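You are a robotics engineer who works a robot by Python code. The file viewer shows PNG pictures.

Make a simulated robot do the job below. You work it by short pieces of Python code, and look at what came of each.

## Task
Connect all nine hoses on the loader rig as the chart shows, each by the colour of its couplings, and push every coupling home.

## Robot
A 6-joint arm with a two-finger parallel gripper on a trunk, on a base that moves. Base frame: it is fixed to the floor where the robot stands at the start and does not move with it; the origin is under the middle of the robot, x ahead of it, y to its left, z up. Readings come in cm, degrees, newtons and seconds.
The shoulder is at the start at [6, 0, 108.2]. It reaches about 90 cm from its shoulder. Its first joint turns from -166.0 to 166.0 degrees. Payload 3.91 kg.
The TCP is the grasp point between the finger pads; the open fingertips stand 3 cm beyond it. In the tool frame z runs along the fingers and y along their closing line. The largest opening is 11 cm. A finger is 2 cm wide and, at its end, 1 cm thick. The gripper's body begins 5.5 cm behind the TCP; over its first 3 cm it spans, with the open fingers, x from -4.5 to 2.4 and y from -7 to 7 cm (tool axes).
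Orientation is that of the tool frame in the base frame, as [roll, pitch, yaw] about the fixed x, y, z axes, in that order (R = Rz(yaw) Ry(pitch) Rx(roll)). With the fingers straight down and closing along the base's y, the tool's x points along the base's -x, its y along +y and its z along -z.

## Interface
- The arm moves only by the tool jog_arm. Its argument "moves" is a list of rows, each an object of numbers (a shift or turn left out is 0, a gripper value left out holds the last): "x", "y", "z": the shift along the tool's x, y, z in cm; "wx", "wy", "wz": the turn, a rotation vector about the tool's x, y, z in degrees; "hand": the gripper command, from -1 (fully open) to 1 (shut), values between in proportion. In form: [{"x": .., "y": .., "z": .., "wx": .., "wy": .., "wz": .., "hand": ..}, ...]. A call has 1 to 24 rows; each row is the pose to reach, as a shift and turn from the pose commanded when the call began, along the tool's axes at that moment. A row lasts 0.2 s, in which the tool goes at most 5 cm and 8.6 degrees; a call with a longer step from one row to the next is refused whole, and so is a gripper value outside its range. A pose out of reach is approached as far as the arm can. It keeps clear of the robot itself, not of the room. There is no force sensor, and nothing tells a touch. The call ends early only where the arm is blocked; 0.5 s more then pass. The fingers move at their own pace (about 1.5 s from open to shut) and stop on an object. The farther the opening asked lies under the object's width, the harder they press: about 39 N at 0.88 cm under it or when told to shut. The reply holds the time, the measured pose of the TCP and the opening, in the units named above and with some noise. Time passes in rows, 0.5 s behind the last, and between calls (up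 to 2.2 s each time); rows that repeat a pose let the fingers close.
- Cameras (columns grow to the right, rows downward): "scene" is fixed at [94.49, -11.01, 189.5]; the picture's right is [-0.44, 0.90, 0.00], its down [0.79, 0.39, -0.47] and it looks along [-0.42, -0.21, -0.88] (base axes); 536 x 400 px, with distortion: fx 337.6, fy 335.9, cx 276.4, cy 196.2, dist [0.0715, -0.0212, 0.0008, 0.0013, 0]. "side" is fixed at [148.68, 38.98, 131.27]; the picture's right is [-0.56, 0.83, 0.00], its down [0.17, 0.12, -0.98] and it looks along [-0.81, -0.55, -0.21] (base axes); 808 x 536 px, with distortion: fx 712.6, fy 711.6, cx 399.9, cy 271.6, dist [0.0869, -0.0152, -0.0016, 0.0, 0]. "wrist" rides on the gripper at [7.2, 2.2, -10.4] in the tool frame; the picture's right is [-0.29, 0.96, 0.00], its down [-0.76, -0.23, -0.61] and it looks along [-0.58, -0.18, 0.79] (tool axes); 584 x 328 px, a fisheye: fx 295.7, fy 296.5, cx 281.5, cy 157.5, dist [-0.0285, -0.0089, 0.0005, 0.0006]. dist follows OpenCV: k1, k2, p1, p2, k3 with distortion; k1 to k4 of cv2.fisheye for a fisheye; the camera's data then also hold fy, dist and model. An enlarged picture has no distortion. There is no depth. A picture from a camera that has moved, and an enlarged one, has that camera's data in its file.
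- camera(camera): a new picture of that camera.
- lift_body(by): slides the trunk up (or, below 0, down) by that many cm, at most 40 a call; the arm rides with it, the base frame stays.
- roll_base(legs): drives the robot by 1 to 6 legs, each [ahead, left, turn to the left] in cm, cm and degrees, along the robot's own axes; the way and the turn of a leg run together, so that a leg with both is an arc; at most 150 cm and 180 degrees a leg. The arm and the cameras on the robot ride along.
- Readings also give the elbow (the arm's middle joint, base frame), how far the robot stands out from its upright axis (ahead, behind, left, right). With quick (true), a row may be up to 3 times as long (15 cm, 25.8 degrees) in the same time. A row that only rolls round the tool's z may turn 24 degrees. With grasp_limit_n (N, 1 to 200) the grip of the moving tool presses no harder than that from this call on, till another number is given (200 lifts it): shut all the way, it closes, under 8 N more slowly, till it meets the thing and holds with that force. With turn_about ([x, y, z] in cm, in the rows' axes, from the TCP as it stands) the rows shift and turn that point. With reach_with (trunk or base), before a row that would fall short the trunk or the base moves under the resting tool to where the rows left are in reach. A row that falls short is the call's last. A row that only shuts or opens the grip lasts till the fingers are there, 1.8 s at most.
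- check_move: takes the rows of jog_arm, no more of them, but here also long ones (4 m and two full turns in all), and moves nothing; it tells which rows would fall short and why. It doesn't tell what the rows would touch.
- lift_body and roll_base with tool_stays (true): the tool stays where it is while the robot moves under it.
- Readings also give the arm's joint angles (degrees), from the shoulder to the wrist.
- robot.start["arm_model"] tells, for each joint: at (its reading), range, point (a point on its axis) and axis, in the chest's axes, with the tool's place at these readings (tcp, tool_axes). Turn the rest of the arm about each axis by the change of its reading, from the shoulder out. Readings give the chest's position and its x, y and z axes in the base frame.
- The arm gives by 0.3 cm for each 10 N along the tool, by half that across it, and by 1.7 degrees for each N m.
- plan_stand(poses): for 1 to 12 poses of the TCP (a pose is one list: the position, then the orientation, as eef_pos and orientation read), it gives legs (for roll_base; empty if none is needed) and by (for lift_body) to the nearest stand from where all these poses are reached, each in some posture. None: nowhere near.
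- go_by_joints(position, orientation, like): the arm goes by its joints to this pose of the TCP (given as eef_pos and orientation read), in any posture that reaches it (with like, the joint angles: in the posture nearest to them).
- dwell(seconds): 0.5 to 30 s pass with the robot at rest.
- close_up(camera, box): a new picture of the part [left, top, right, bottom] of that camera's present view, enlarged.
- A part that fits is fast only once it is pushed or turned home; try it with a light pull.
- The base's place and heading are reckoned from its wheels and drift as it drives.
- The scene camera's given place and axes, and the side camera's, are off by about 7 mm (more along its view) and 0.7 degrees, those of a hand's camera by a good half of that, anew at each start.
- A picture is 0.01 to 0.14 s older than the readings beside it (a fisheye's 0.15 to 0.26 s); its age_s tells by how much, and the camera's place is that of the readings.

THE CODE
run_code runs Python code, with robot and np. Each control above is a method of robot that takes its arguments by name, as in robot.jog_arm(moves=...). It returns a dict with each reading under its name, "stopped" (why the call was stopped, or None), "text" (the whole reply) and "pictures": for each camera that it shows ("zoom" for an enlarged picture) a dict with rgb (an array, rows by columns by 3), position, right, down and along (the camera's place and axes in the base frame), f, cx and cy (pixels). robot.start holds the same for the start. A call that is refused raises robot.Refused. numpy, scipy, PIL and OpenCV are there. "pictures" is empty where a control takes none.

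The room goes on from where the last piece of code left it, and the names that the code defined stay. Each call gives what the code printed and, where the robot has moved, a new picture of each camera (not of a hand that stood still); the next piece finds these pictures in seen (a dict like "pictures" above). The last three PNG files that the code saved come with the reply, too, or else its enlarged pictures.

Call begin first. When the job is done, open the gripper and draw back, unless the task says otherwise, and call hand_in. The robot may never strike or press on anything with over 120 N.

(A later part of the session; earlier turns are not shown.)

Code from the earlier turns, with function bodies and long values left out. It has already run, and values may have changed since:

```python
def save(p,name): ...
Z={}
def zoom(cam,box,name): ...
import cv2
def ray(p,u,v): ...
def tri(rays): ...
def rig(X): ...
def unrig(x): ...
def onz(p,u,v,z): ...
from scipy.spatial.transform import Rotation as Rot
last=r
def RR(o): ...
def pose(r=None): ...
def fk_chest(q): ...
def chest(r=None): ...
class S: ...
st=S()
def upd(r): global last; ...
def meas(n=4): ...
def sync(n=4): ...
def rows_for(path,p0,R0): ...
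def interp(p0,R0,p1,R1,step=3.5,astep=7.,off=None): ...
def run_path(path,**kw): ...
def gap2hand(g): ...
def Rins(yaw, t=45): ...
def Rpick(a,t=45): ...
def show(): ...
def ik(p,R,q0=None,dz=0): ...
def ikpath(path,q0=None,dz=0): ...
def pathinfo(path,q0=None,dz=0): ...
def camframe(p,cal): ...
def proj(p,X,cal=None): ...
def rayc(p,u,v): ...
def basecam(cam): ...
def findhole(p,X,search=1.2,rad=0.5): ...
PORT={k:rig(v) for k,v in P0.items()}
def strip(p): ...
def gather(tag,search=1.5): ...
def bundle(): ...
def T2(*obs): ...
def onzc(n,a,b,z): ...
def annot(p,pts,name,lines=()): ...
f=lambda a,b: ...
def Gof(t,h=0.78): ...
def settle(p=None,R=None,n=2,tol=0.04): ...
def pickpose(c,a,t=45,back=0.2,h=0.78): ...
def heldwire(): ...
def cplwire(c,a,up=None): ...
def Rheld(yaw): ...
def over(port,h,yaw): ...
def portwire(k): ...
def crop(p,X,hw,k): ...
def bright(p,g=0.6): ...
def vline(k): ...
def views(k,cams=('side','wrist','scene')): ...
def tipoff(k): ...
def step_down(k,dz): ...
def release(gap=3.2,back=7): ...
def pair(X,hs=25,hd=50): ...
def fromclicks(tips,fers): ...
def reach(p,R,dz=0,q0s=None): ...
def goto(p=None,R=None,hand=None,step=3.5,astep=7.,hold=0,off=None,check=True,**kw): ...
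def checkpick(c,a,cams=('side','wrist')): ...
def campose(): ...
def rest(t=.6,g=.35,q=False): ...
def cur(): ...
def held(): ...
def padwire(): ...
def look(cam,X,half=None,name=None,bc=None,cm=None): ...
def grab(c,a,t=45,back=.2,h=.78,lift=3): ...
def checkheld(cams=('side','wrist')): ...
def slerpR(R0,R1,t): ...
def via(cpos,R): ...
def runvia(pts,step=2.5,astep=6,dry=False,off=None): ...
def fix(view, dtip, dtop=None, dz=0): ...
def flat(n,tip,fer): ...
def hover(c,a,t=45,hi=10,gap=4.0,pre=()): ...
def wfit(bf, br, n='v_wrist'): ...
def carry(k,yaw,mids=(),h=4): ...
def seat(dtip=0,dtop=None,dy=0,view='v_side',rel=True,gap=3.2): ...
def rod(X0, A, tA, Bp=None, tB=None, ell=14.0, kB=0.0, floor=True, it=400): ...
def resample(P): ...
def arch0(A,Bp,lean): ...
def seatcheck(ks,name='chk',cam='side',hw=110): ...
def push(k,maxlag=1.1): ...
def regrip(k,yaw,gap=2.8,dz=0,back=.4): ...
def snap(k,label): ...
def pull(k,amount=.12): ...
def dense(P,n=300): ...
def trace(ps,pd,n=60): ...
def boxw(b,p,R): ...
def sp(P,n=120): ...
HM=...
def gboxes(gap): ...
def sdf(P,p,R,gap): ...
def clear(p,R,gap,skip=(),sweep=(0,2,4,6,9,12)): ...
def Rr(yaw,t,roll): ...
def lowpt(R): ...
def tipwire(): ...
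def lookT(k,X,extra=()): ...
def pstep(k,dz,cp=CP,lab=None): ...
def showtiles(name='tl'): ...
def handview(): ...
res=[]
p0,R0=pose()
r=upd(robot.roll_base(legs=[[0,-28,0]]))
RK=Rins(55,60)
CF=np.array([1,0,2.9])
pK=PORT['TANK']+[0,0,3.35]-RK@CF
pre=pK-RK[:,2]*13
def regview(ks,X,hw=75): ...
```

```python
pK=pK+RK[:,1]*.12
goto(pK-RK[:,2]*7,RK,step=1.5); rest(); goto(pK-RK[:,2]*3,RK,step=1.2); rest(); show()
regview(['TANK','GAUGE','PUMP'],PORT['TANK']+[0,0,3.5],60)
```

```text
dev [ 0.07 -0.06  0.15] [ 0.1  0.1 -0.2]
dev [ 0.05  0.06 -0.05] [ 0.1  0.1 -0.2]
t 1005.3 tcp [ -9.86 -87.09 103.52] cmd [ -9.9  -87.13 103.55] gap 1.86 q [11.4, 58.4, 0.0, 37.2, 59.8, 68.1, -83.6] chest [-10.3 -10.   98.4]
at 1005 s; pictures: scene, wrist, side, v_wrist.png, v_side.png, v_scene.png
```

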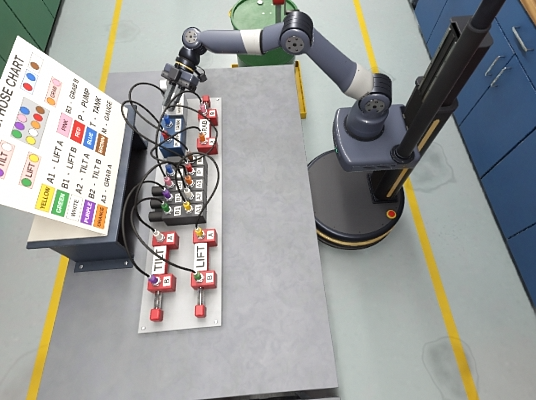

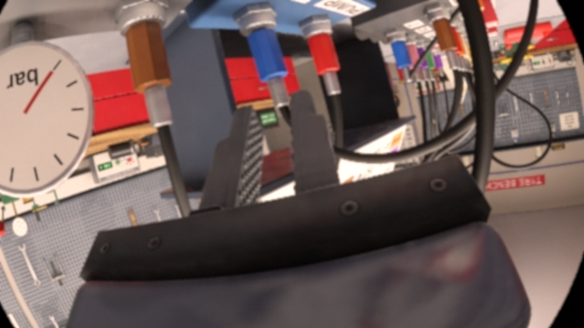

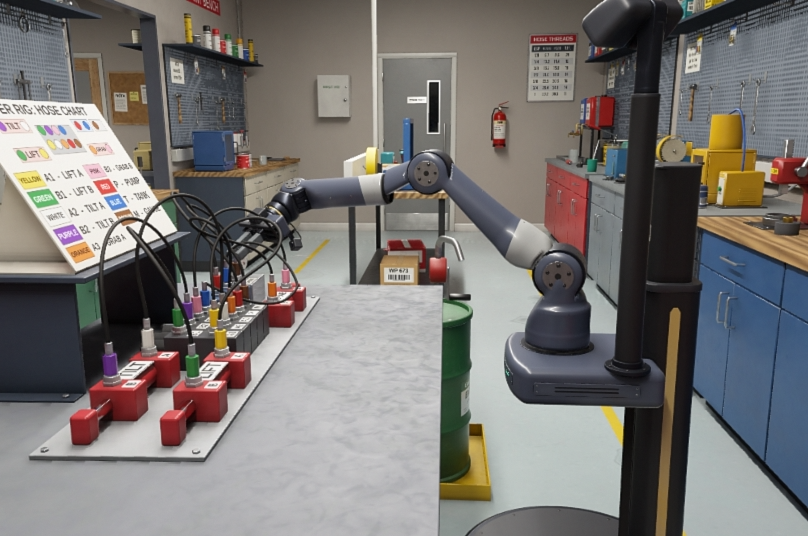

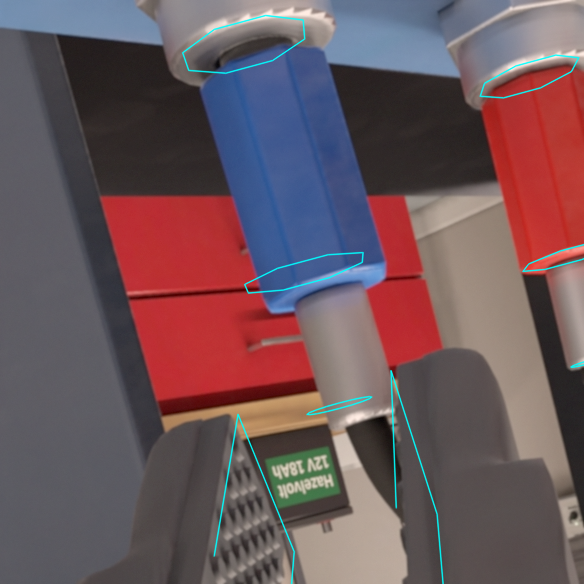

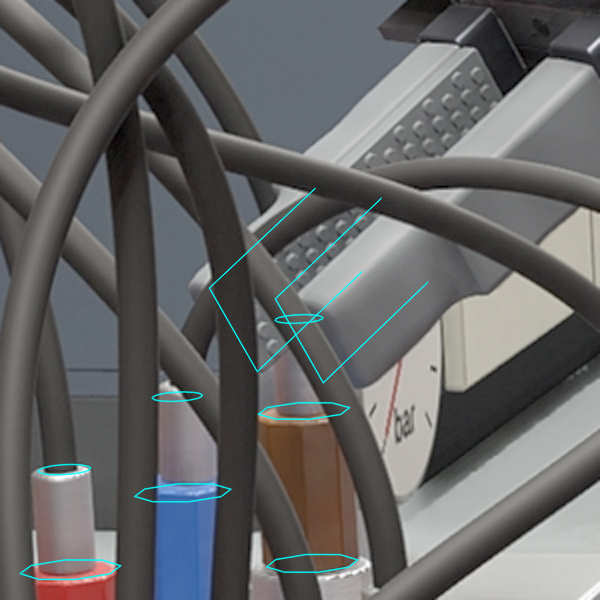

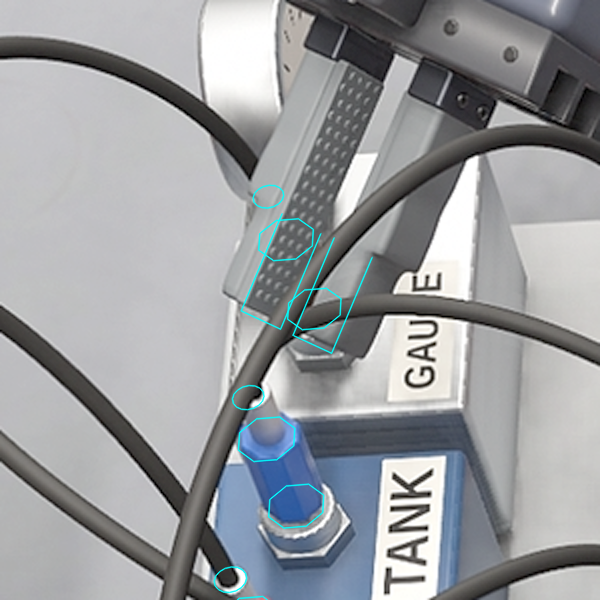

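```python
pK=pK+[0,0,.1]
goto(pK-RK[:,2]*1.2,RK,step=.8); rest(); goto(pK,RK,step=.6); rest(); show()
regview(['TANK','GAUGE','PUMP'],PORT['TANK']+[0,0,3.],60)
```

```text
dev [-0.05  0.15 -0.11] [ 0.2 -0.   0.5]
dev [-0.05  0.05 -0.1 ] [-0.2  0.1 -0.1]
t 1008.8 tcp [ -7.84 -88.6  102.07] cmd [ -7.8  -88.63 102.13] gap 1.86 q [9.3, 60.9, 0.0, 34.7, 59.7, 66.1, -82.8] chest [-10.3 -10.   98.4]
at 1009 s; pictures: scene, wrist, side, v_wrist.png, v_side.png, v_scene.png
```

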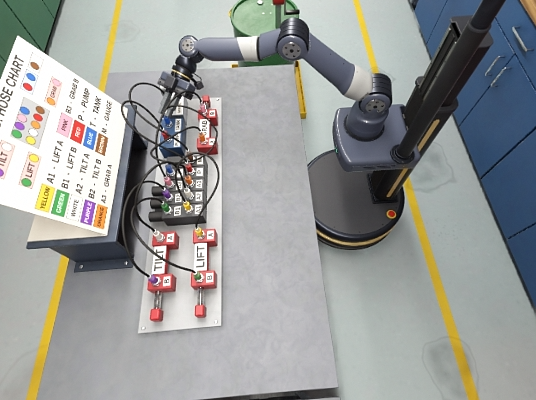

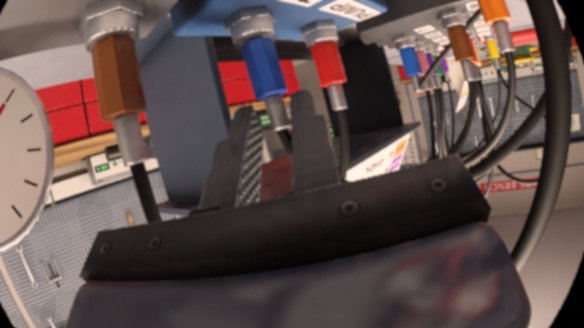

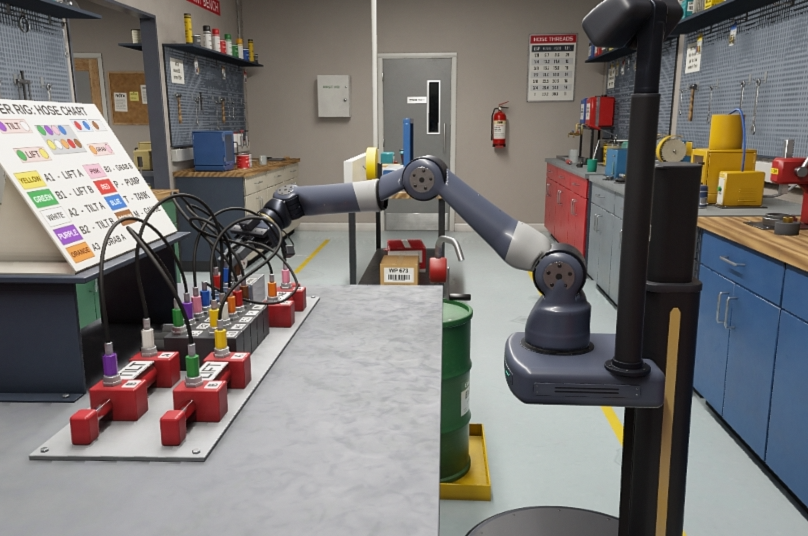

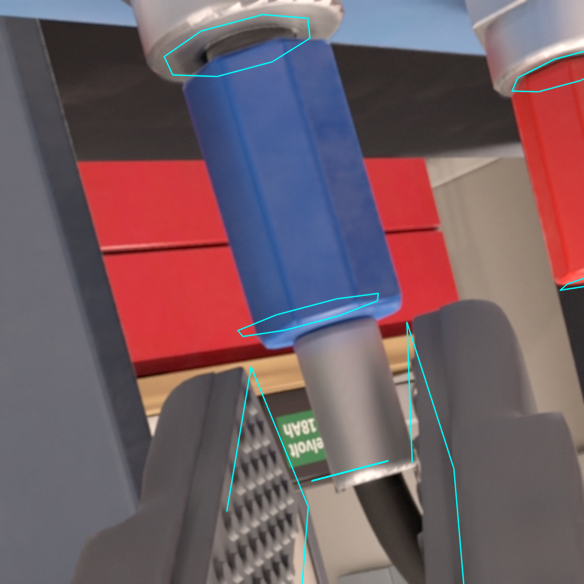

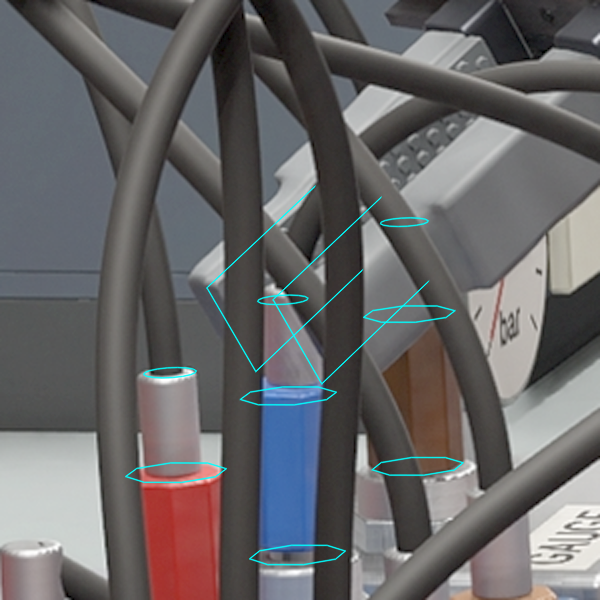

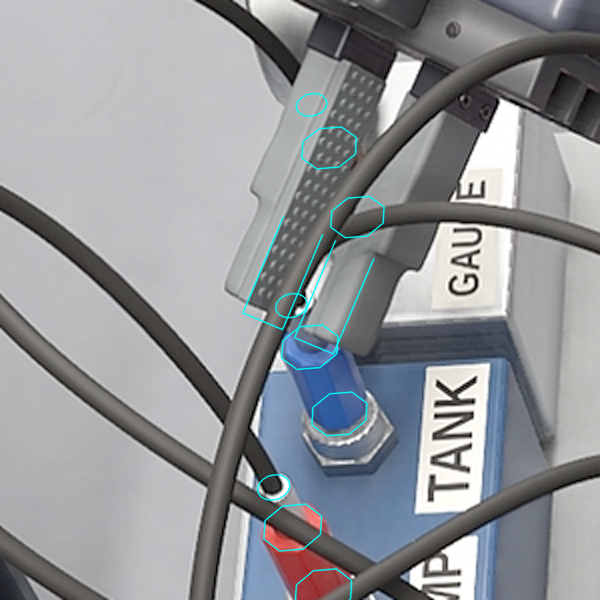

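```python
goto(hand=1.0,hold=5); rest(g=0); print('gap',last['finger_gap']); st.free=False; tiles=[]
def wsnap(k,label):
    X=PORT[k]+[0,0,1.6]; p=bright(look('wrist',X,half=48),.75); im=cv2.resize(np.asarray(p['rgb']).astype(np.uint8),(330,330),interpolation=cv2.INTER_AREA)
    cv2.putText(im,label,(4,320),cv2.FONT_HERSHEY_SIMPLEX,.55,(255,255,0),2); tiles.append(im)
def pstep(k,dz,cp=CF,sn=wsnap):
    goto(st.p+[0,0,-dz],step=.5); upd(robot.dwell(seconds=.5)); p,R=pose(); t=p+R@cp-PORT[k]; lag=p-st.p
    w=np.degrees(Rot.from_matrix(st.R.T@R).as_rotvec())
    print('  contact',t.round(2),'lag',lag.round(2),'rot',w.round(1),'gap',last['finger_gap']); sn(k,'lag %.2f'%lag[2]); return t[2],lag[2]
wsnap('TANK','shut')
for dz in(.3,.25,.25,.2,.2):
    z,l=pstep('TANK',dz)
    if l>.8: break
showtiles()
```

```text
dev [-0.04  0.01 -0.05] [-0.1  0.1 -0.2]
gap 0.81
  contact [-0.    0.08  3.32] lag [-0.07 -0.02  0.19] rot [-0.1 -0.6  0.1] gap 0.81
  contact [0.08 0.19 3.28] lag [0.01 0.11 0.39] rot [ 0.2 -0.7 -0.1] gap 0.81
  contact [0.05 0.21 2.98] lag [-0.01  0.13  0.34] rot [ 0.3 -0.8 -0.1] gap 0.81
  contact [0.06 0.17 3.05] lag [-0.    0.08  0.61] rot [ 0.2 -0.8 -0. ] gap 0.8
  contact [0.06 0.12 3.13] lag [-0.02  0.04  0.88] rot [ 0. -1. -0.] gap 0.8
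at 1016 s; pictures: scene, wrist, side, tl.png
```

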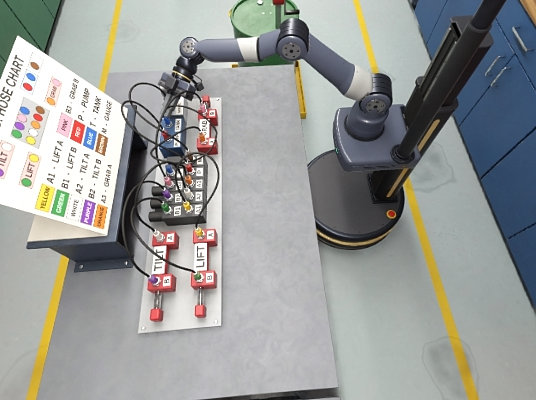

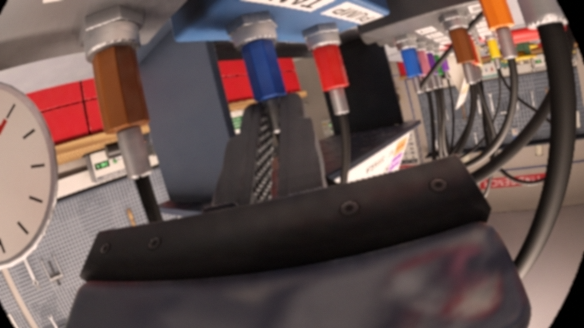

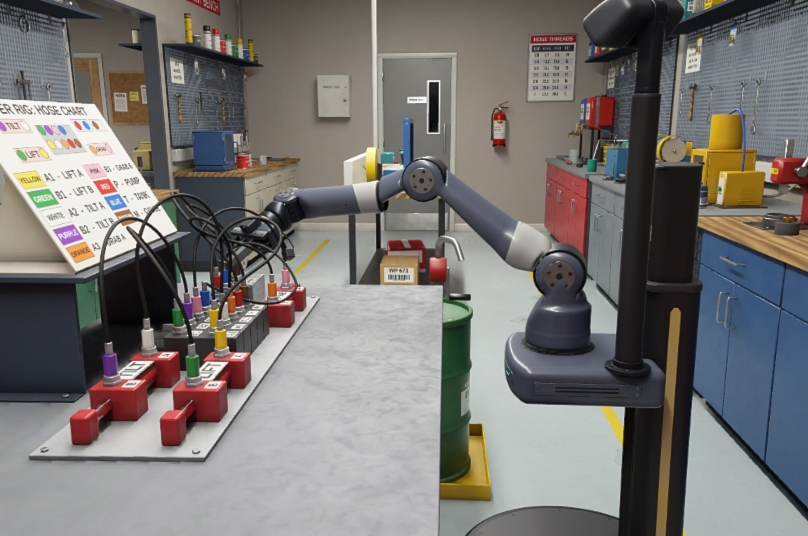

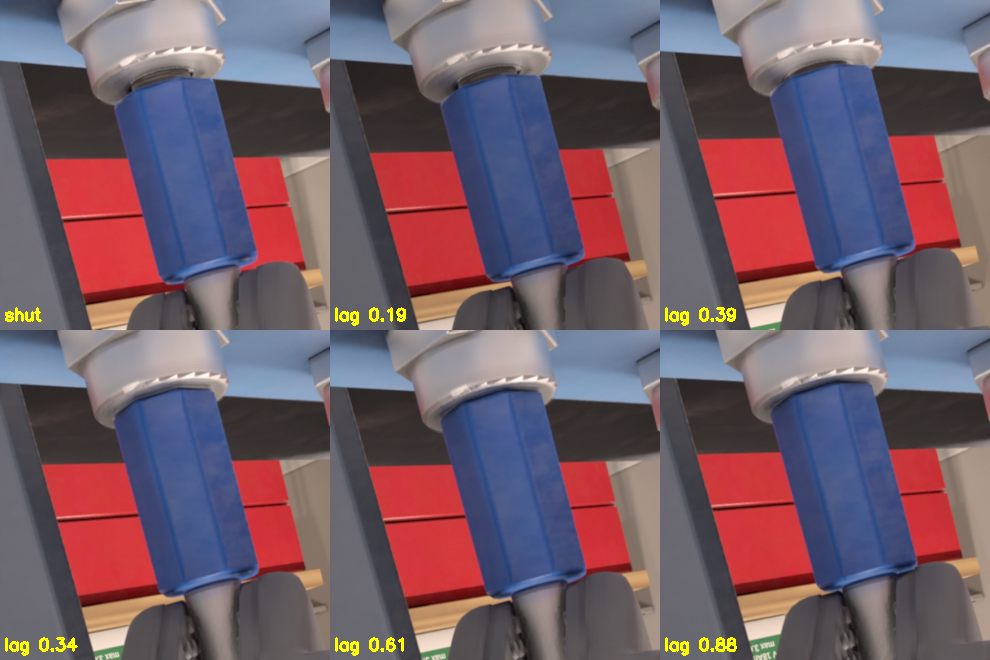

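```python
goto(st.p+[0,0,.62],step=.3); upd(robot.dwell(seconds=.5)); print((pose()[0]-st.p).round(2))
goto(hand=gap2hand(1.9),hold=4); st.free=True; rest(); tiles=[]; wsnap('TANK','open')
goto(st.p-st.R[:,2]*2+[0,0,.4],step=.7); rest(); wsnap('TANK','back 2')
goto(st.p-st.R[:,2]*6,step=1.2); rest(); wsnap('TANK','back 8'); show(); showtiles()
X=np.array([-10,-83,106.])
p=look('scene',X,half=60); Z['s']=p; save(bright(p,.8),'s.png')
```

```text
[ 0.03 -0.12  0.24]
dev [ 0.04  0.04 -0.01] [ 0.1 -0.3 -0. ]
dev [ 0.03 -0.01  0.05] [-0.  -0.2 -0. ]
dev [-0.04  0.11 -0.05] [ 0.1  0.  -0. ]
t 1023.5 tcp [-13.51 -84.53 105.89] cmd [-13.48 -84.6  105.92] gap 1.94 q [15.2, 54.3, 0.0, 40.6, 60.3, 71.7, -85.1] chest [-10.2 -10.   98.5]
at 1023 s; pictures: scene, wrist, side, tl.png, s.png
```

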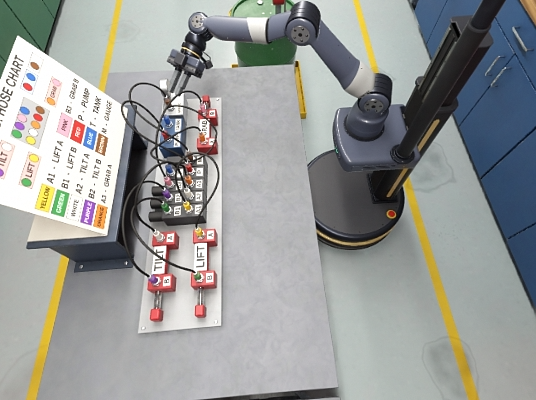

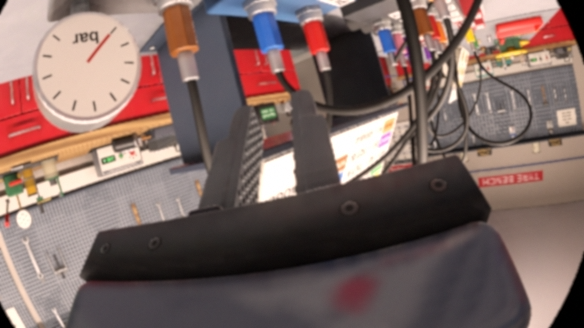

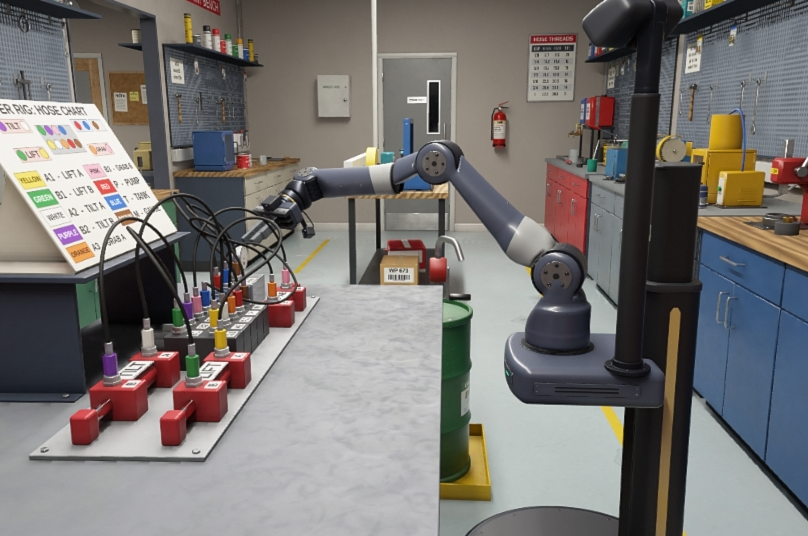

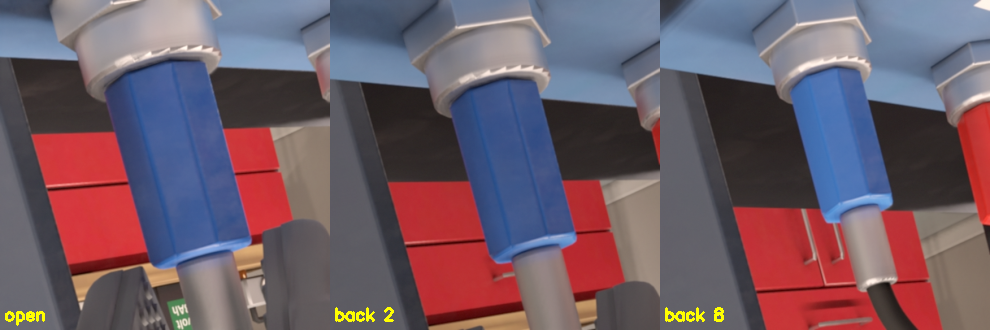

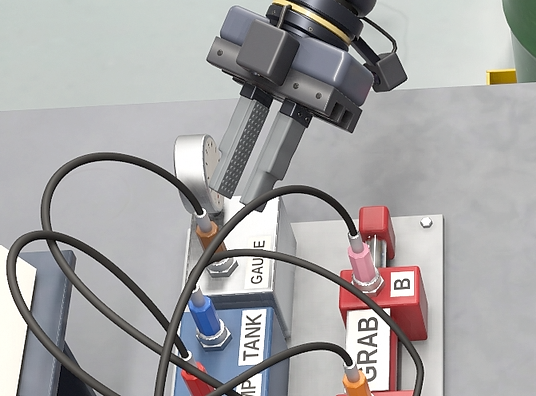

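```python
runvia([(pK-RK[:,2]*19+[0,0,1],RK),(np.array([-20,-64,113.]),Rins(35,52)),(np.array([-8,-62,108.]),Rins(5,45)),(np.array([-8,-65,101.]),Rins(0,45))],step=3,astep=6); rest(); show()
def wcheck(ks,name='wchk',cm=3.2):
    global tiles
    tiles=[]
    for k in ks:
        X=PORT[k]+[0,0,1.2]; p=bright(look('wrist',X,half=30),.75)
        im=cv2.resize(np.asarray(p['rgb']).astype(np.uint8),(330,330),interpolation=cv2.INTER_AREA)[::-1,::-1].copy()
        cv2.putText(im,k,(4,20),cv2.FONT_HERSHEY_SIMPLEX,.55,(255,255,0),2); tiles.append(im)
    showtiles(name)
wcheck(['GAUGE','TANK','PUMP','GRABB','GRABA','M'])
```

```text
{'ok': np.True_, 'minJ6': np.float64(16.4), 'maxdq': np.float64(21.5), 'err': np.float64(0.0), 'qend': array([ -6.,  15.,   0., 104., -10.,  16.,  13.]), 'qmin': array([ -6.,   5.,   0.,  40., -10.,  16., -86.]), 'qmax': array([ 27.,  52.,   0., 104.,  60.,  83.,  13.])}
dev [-0.19 -0.04 -0.1 ] [-0.   0.1  0.2]
t 1028.9 tcp [ -8.19 -65.04 100.9 ] cmd [ -8.06 -65.01 100.96] gap 1.94 q [-5.3, 15.4, 0.0, 103.3, -9.0, 16.5, 11.0] chest [-10.2  -9.8  98.5]
at 1029 s; pictures: scene, wrist, side, wchk.png
```

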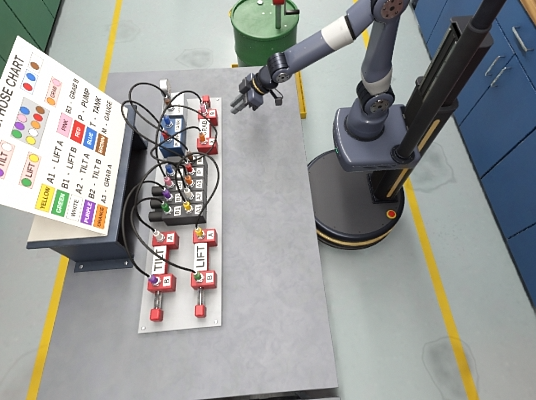

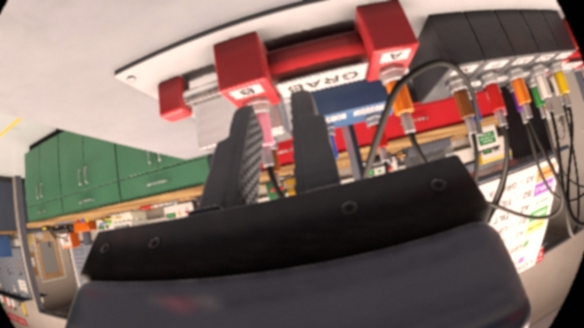

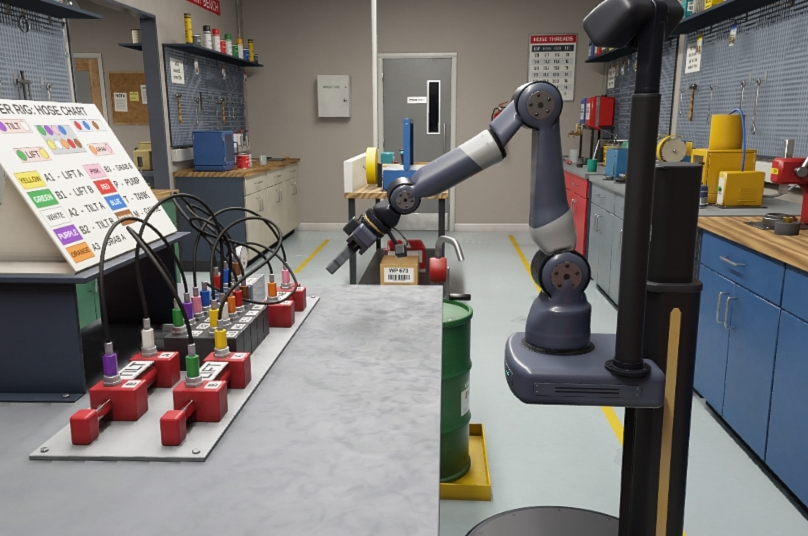

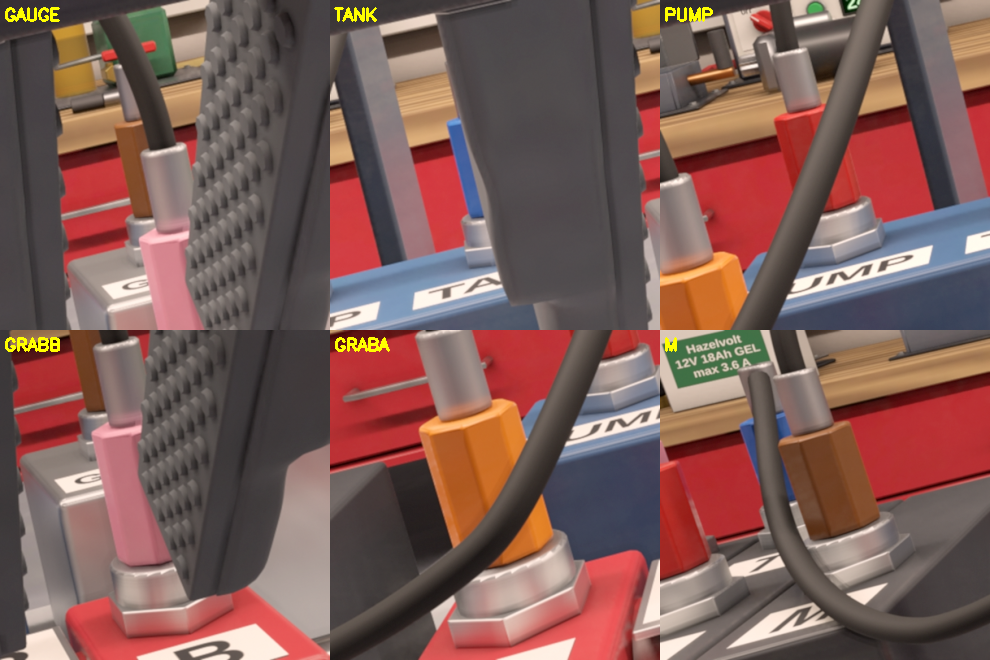

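```python
runvia([(np.array([-8,-55,111.]),Rins(-5,42))],step=2.5,astep=5); rest()
r=upd(robot.roll_base(legs=[[0,52,0]])); print(r['stopped'],r['robot x, y, heading'])
upd(robot.dwell(seconds=1)); sync(); show()
for yaw in(-25,-35,-45,-55):
    for t in(50,60):
        R=Rins(yaw,t); p=PORT['TILTB']+[0,0,3.3]-R@CF
        print(yaw,t,{k:round(float(v),1) for k,v in clear(p,R,1.9,('TILTB',),np.arange(0,22,1.)).items() if v<3}, reach(p,R)[:1])
```

```text
{'ok': np.True_, 'minJ6': np.float64(19.8), 'maxdq': np.float64(4.5), 'err': np.float64(0.0), 'qend': array([-10.,  -6.,   0., 105., -13.,  41.,  20.]), 'qmin': array([-10.,  -6.,   0., 104., -13.,  20.,  14.]), 'qmax': array([ -6.,  12.,   0., 106., -11.,  41.,  20.])}
dev [-0.09  0.1   0.02] [ 0.1  0.1 -0.3]
None [42.92, 12.09, -61.5]
t 1037.5 tcp [ 45.23 -56.51 111.04] cmd [ 45.24 -56.51 111.04] gap 1.94 q [-9.5, -6.4, 0.0, 105.0, -13.4, 41.1, 20.0] chest [ 43.6 -11.3  98.4]
-25 50 {'green': -2.1, 'purple': 0.6} [([-15.0, 53.0, 0.0, 47.0, -41.0, 45.0, 58.0], True)]
-25 60 {'green': -1.9, 'purple': 0.6, 'LIFTB': 2.6} [([-16.0, 51.0, 0.0, 55.0, -62.0, 38.0, 78.0], True)]
-35 50 {'green': -0.7, 'purple': 0.6} [([-17.0, 57.0, 0.0, 40.0, -45.0, 56.0, 66.0], True)]
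-35 60 {'green': -0.4, 'purple': 0.6, 'LIFTB': 2.3} [([-18.0, 55.0, 0.0, 48.0, -62.0, 50.0, 82.0], True)]
-45 50 {'green': 0.6, 'purple': 0.6} [([-18.0, 62.0, 0.0, 29.0, -47.0, 67.0, 72.0], True)]
-45 60 {'green': 1.0, 'purple': 0.6, 'LIFTB': 2.7} [([-20.0, 61.0, 0.0, 37.0, -60.0, 63.0, 83.0], True)]
-55 50 {'green': 1.9, 'purple': 0.6} [([-19.0, 71.0, 0.0, 12.0, -48.0, 81.0, 73.0], True)]
-55 60 {'green': 2.4, 'purple': 0.6} [([-21.0, 69.0, 0.0, 22.0, -59.0, 76.0, 83.0], True)]
at 1038 s; pictures: scene, wrist, side
```

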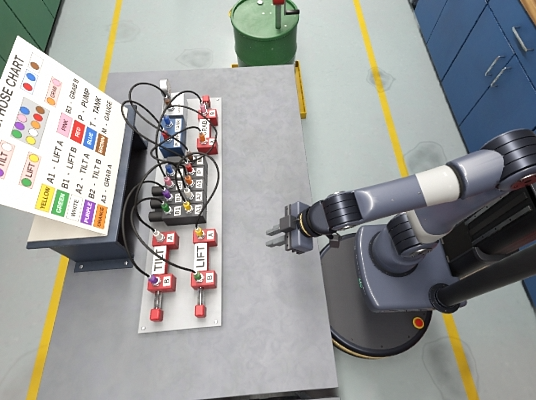

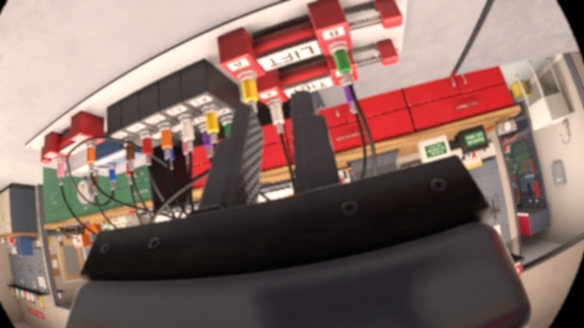

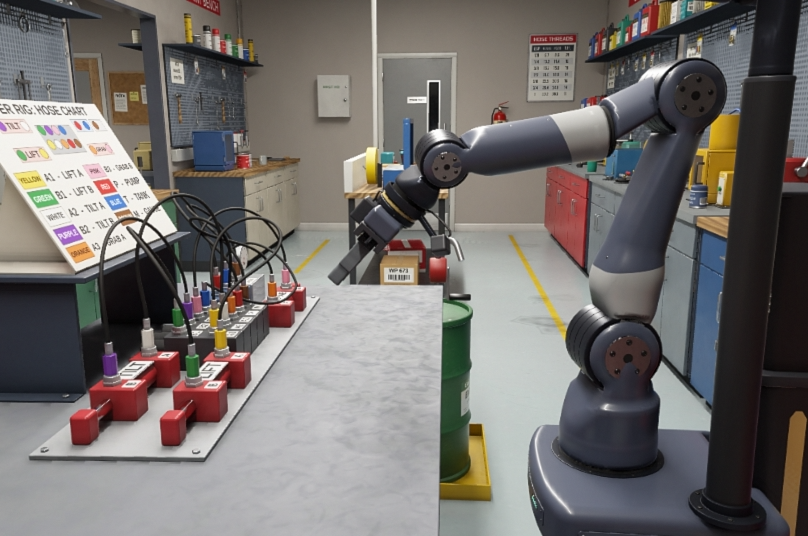

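```python
RK=Rins(-48,60); pK=PORT['TILTB']+[0,0,3.35]-RK@CF
runvia([(np.array([59,-64,112.]),Rins(-30,52)),(pK-RK[:,2]*17+[0,0,.5],RK),(pK-RK[:,2]*9,RK)],step=3,astep=6); rest(g=.6); rest(); show()
regview(['TILTB','TILTA','LIFTB','LIFTA'],PORT['TILTB']+[0,0,3.],85)
```

```text
{'ok': np.True_, 'minJ6': np.float64(42.2), 'maxdq': np.float64(14.3), 'err': np.float64(0.0), 'qend': array([-27.,  55.,   0.,  40., -60.,  73.,  86.]), 'qmin': array([-38.,  -4.,   0.,  40., -60.,  42.,  36.]), 'qmax': array([-16.,  55.,   0., 103., -25.,  80.,  88.])}
dev [ 0.02 -0.04 -0.18] [ 0.   0.  -0.2]
dev [ 0.01 -0.02 -0.07] [ 0.   0.  -0.1]
t 1042.8 tcp [ 56.34 -84.78 105.16] cmd [ 56.34 -84.77 105.21] gap 1.94 q [-27.2, 55.1, 0.0, 40.3, -60.2, 72.9, 86.4] chest [ 43.4 -11.5  98.4]
at 1043 s; pictures: scene, wrist, side, v_wrist.png, v_side.png, v_scene.png
```

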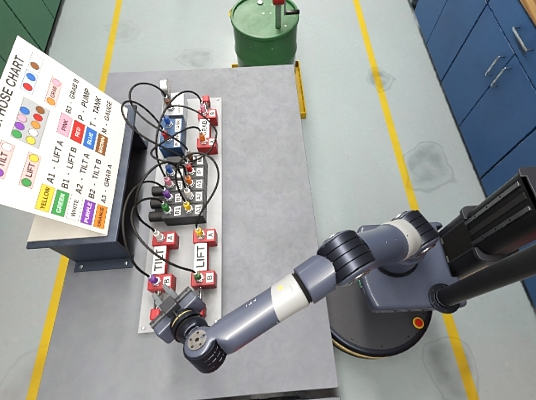

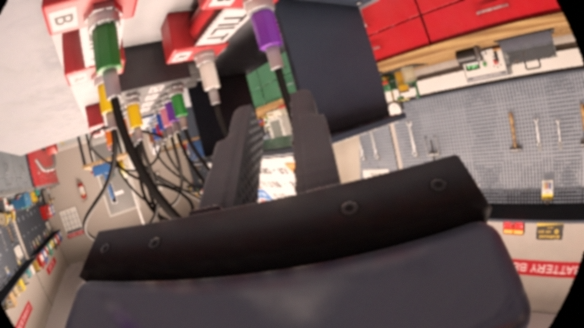

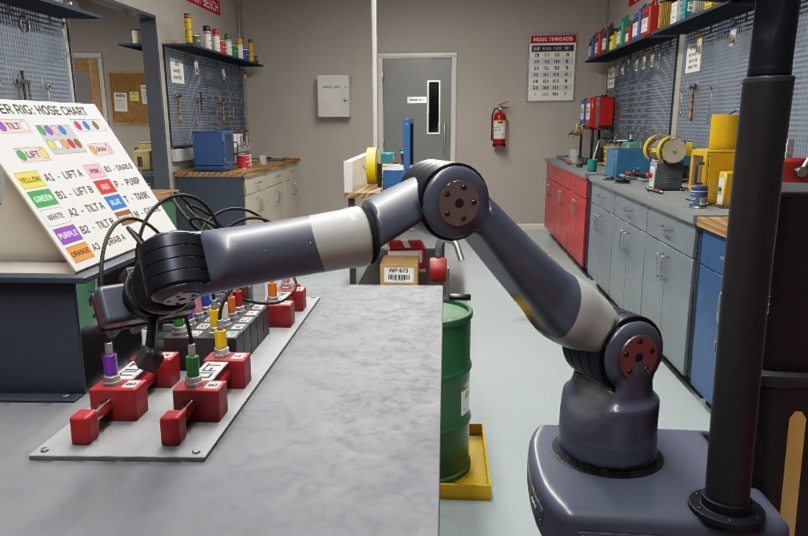

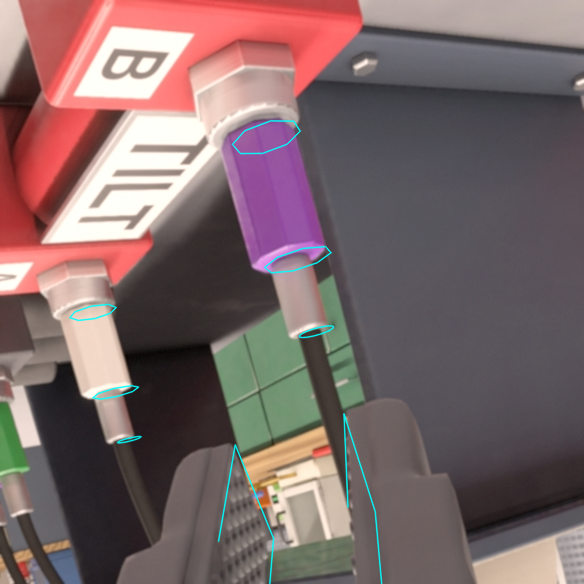

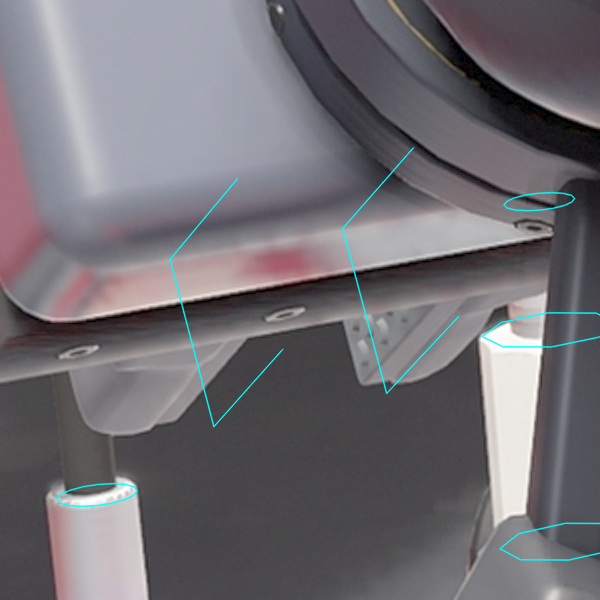

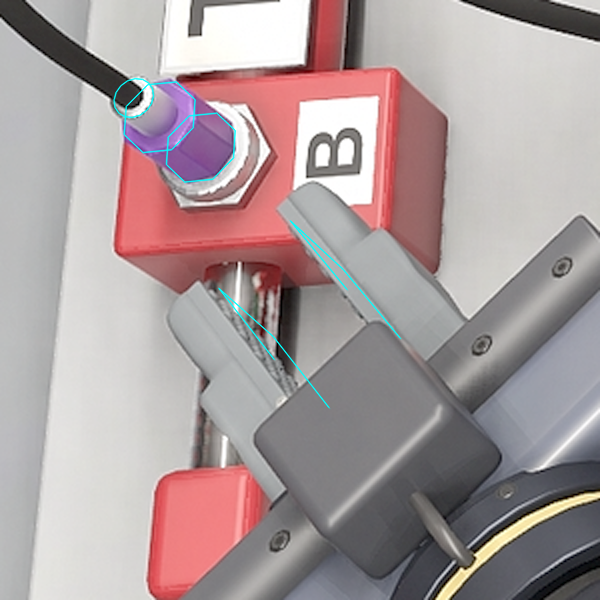

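```python
DRF=np.array([-.05,-.33,0])
_pose0=pose; _chest0=chest
def pose(r=None):
    p,R=_pose0(r); return p+DRF,R
def chest(r=None):
    p,R=_chest0(r); return p+DRF,R
st.p=st.p+DRF
pK=PORT['TILTB']+[0,0,3.3]-RK@CF
goto(pK-RK[:,2]*3,RK,step=1.2); rest(); goto(pK-RK[:,2]*1.5,RK,step=.8); rest(); show()
regview(['TILTB'],PORT['TILTB']+[0,0,3.],60)
```

```text
dev [0.12 0.11 0.15] [ 0.   0.  -0.2]
dev [ 0.06 -0.02  0.18] [0.  0.  0.4]
t 1046.6 tcp [ 51.56 -89.1  101.72] cmd [ 51.52 -89.09 101.6 ] gap 1.94 q [-21.8, 60.3, 0.0, 36.8, -60.3, 66.9, 84.8] chest [ 43.3 -11.8  98.4]
at 1047 s; pictures: scene, wrist, side, v_wrist.png, v_side.png, v_scene.png
```

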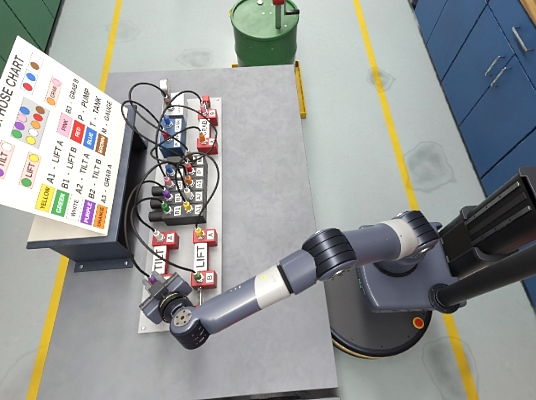

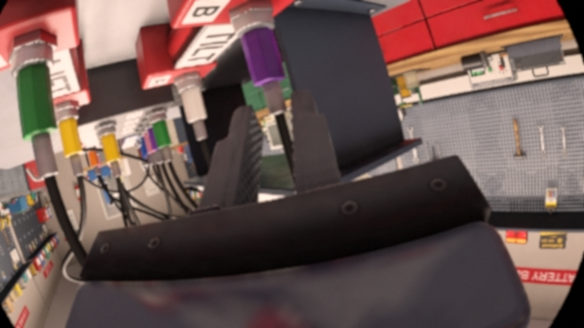

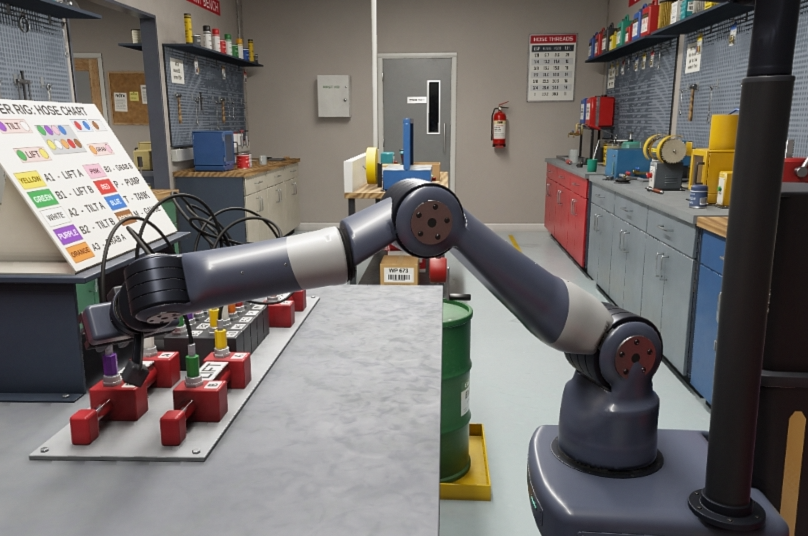

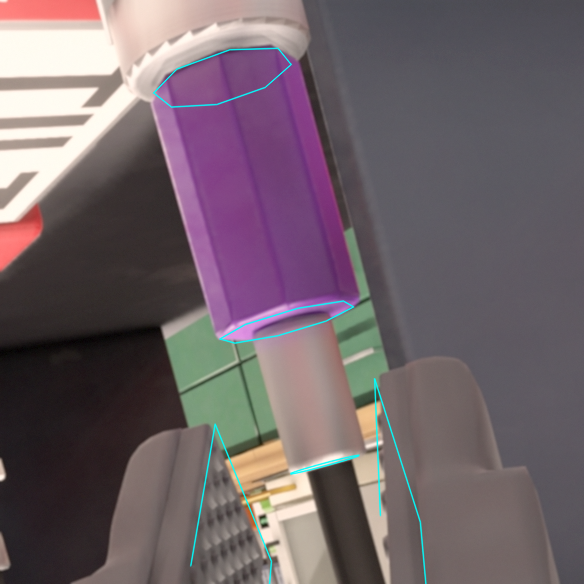

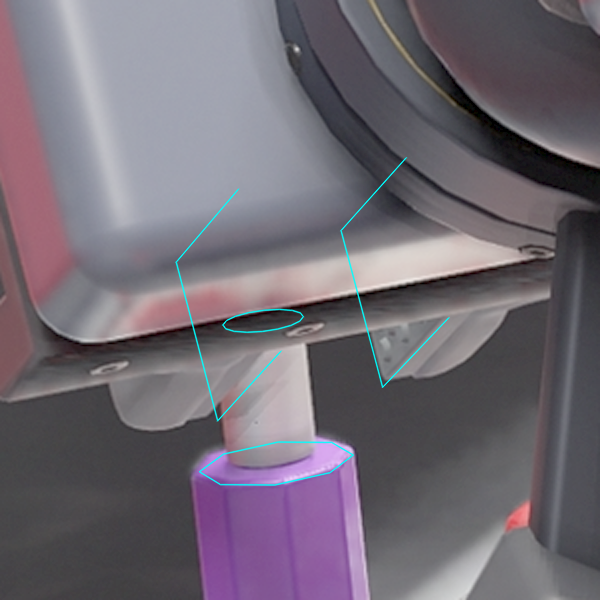

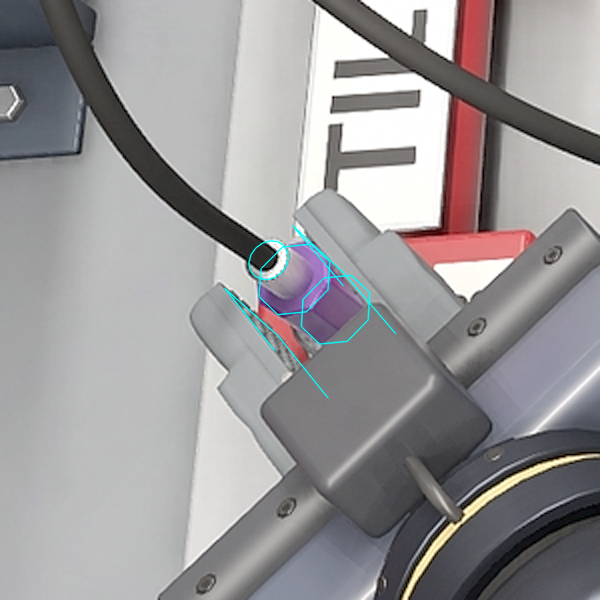

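```python
goto(pK,RK,step=.6); rest(); goto(hand=1.0,hold=5); rest(g=0); print('gap',last['finger_gap']); st.free=False; tiles=[]
def ssnap(k,label):
    X=PORT[k]+[0,0,1.2]; p=bright(crop(look('side',X,half=67),X,110,1.5),.8); im=np.ascontiguousarray(np.asarray(p['rgb']).astype(np.uint8))
    cv2.putText(im,label,(4,320),cv2.FONT_HERSHEY_SIMPLEX,.55,(255,255,0),2); tiles.append(im)
def both(k,label): ssnap(k,label); wsnap(k,label)
both('TILTB','shut')
for dz in(.3,.25,.2,.2,.2):
    z,l=pstep('TILTB',dz,sn=both)
    if l>.85: break
tiles=tiles[0::2]+[np.zeros_like(tiles[0])]*((-len(tiles)//2)%3)+tiles[1::2]; showtiles()
```

```text
dev [-0.05  0.01 -0.01] [ 0.1  0.1 -0.2]
dev [-0.02  0.01  0.  ] [ 0.   0.  -0.1]
gap 0.83
  contact [-0.03  0.04  3.3 ] lag [-0.01  0.04  0.29] rot [-0.1 -0.2  0.4] gap 0.83
  contact [-0.01  0.02  3.18] lag [0.01 0.04 0.41] rot [-0.3 -0.5  0.4] gap 0.83
  contact [-0.01  0.02  3.14] lag [0.01 0.05 0.57] rot [-0.5 -0.6  0.5] gap 0.83
  contact [0.08 0.16 3.22] lag [0.1  0.19 0.84] rot [-0.4 -0.8  0.5] gap 0.83
  contact [0.1  0.15 3.22] lag [0.13 0.18 1.04] rot [-0.4 -0.9  0.5] gap 0.83
at 1055 s; pictures: scene, wrist, side, tl.png
```

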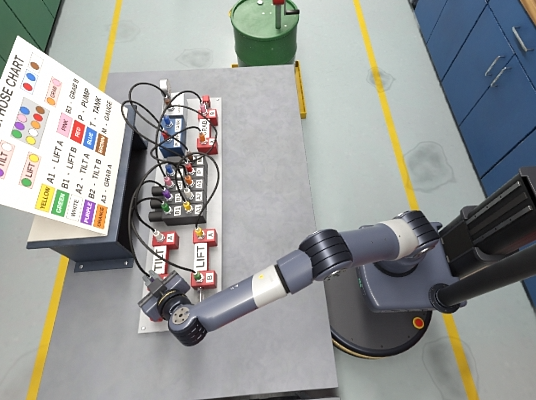

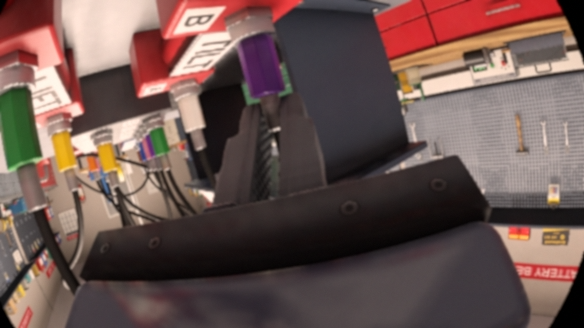

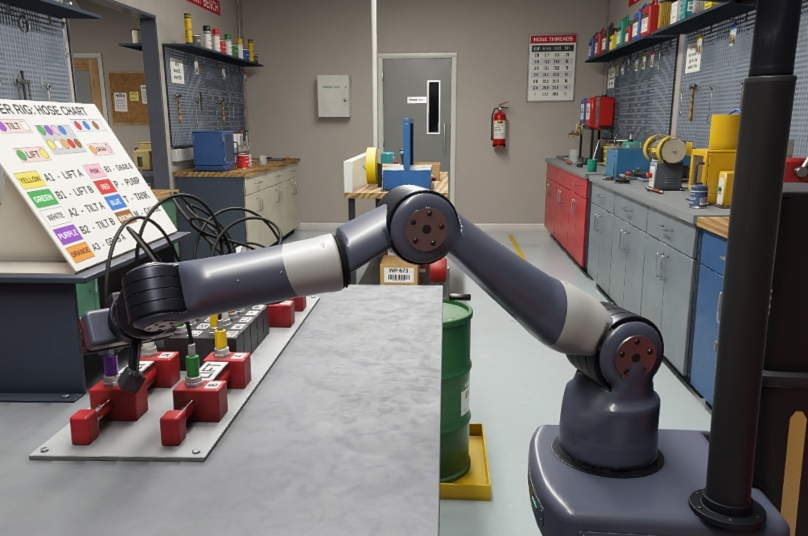

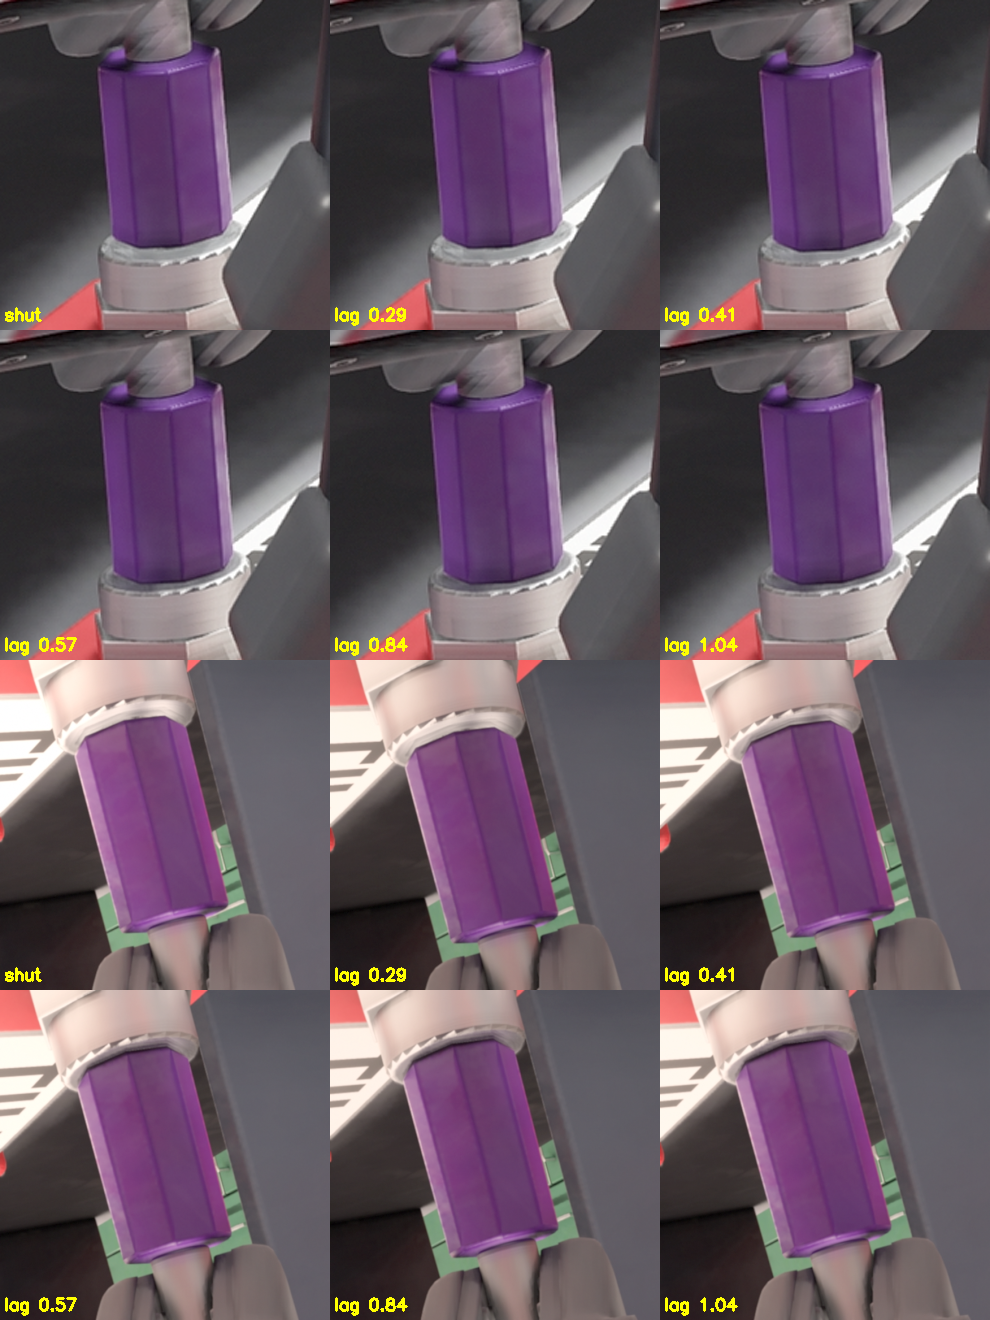

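```python
goto(st.p+[0,0,.75],step=.3); upd(robot.dwell(seconds=.5)); print((pose()[0]-st.p).round(2)); tiles=[]
ssnap('TILTB','eased')
goto(hand=gap2hand(1.9),hold=4); st.free=True; rest(); ssnap('TILTB','open')
goto(st.p-st.R[:,2]*2+[0,0,.4],step=.7); goto(st.p-st.R[:,2]*6,step=1.5); rest(); ssnap('TILTB','back 8'); showtiles()
wcheck(['TILTB','TILTA','LIFTB','LIFTA','B1','A1'])
```

```text
[ 0.05 -0.01  0.22]
dev [-0.01  0.1   0.07] [-0.1 -0.1  0. ]
dev [-0.06 -0.08  0.01] [ 0.  -0.1  0.1]
at 1061 s; pictures: scene, wrist, side, tl.png, wchk.png
```

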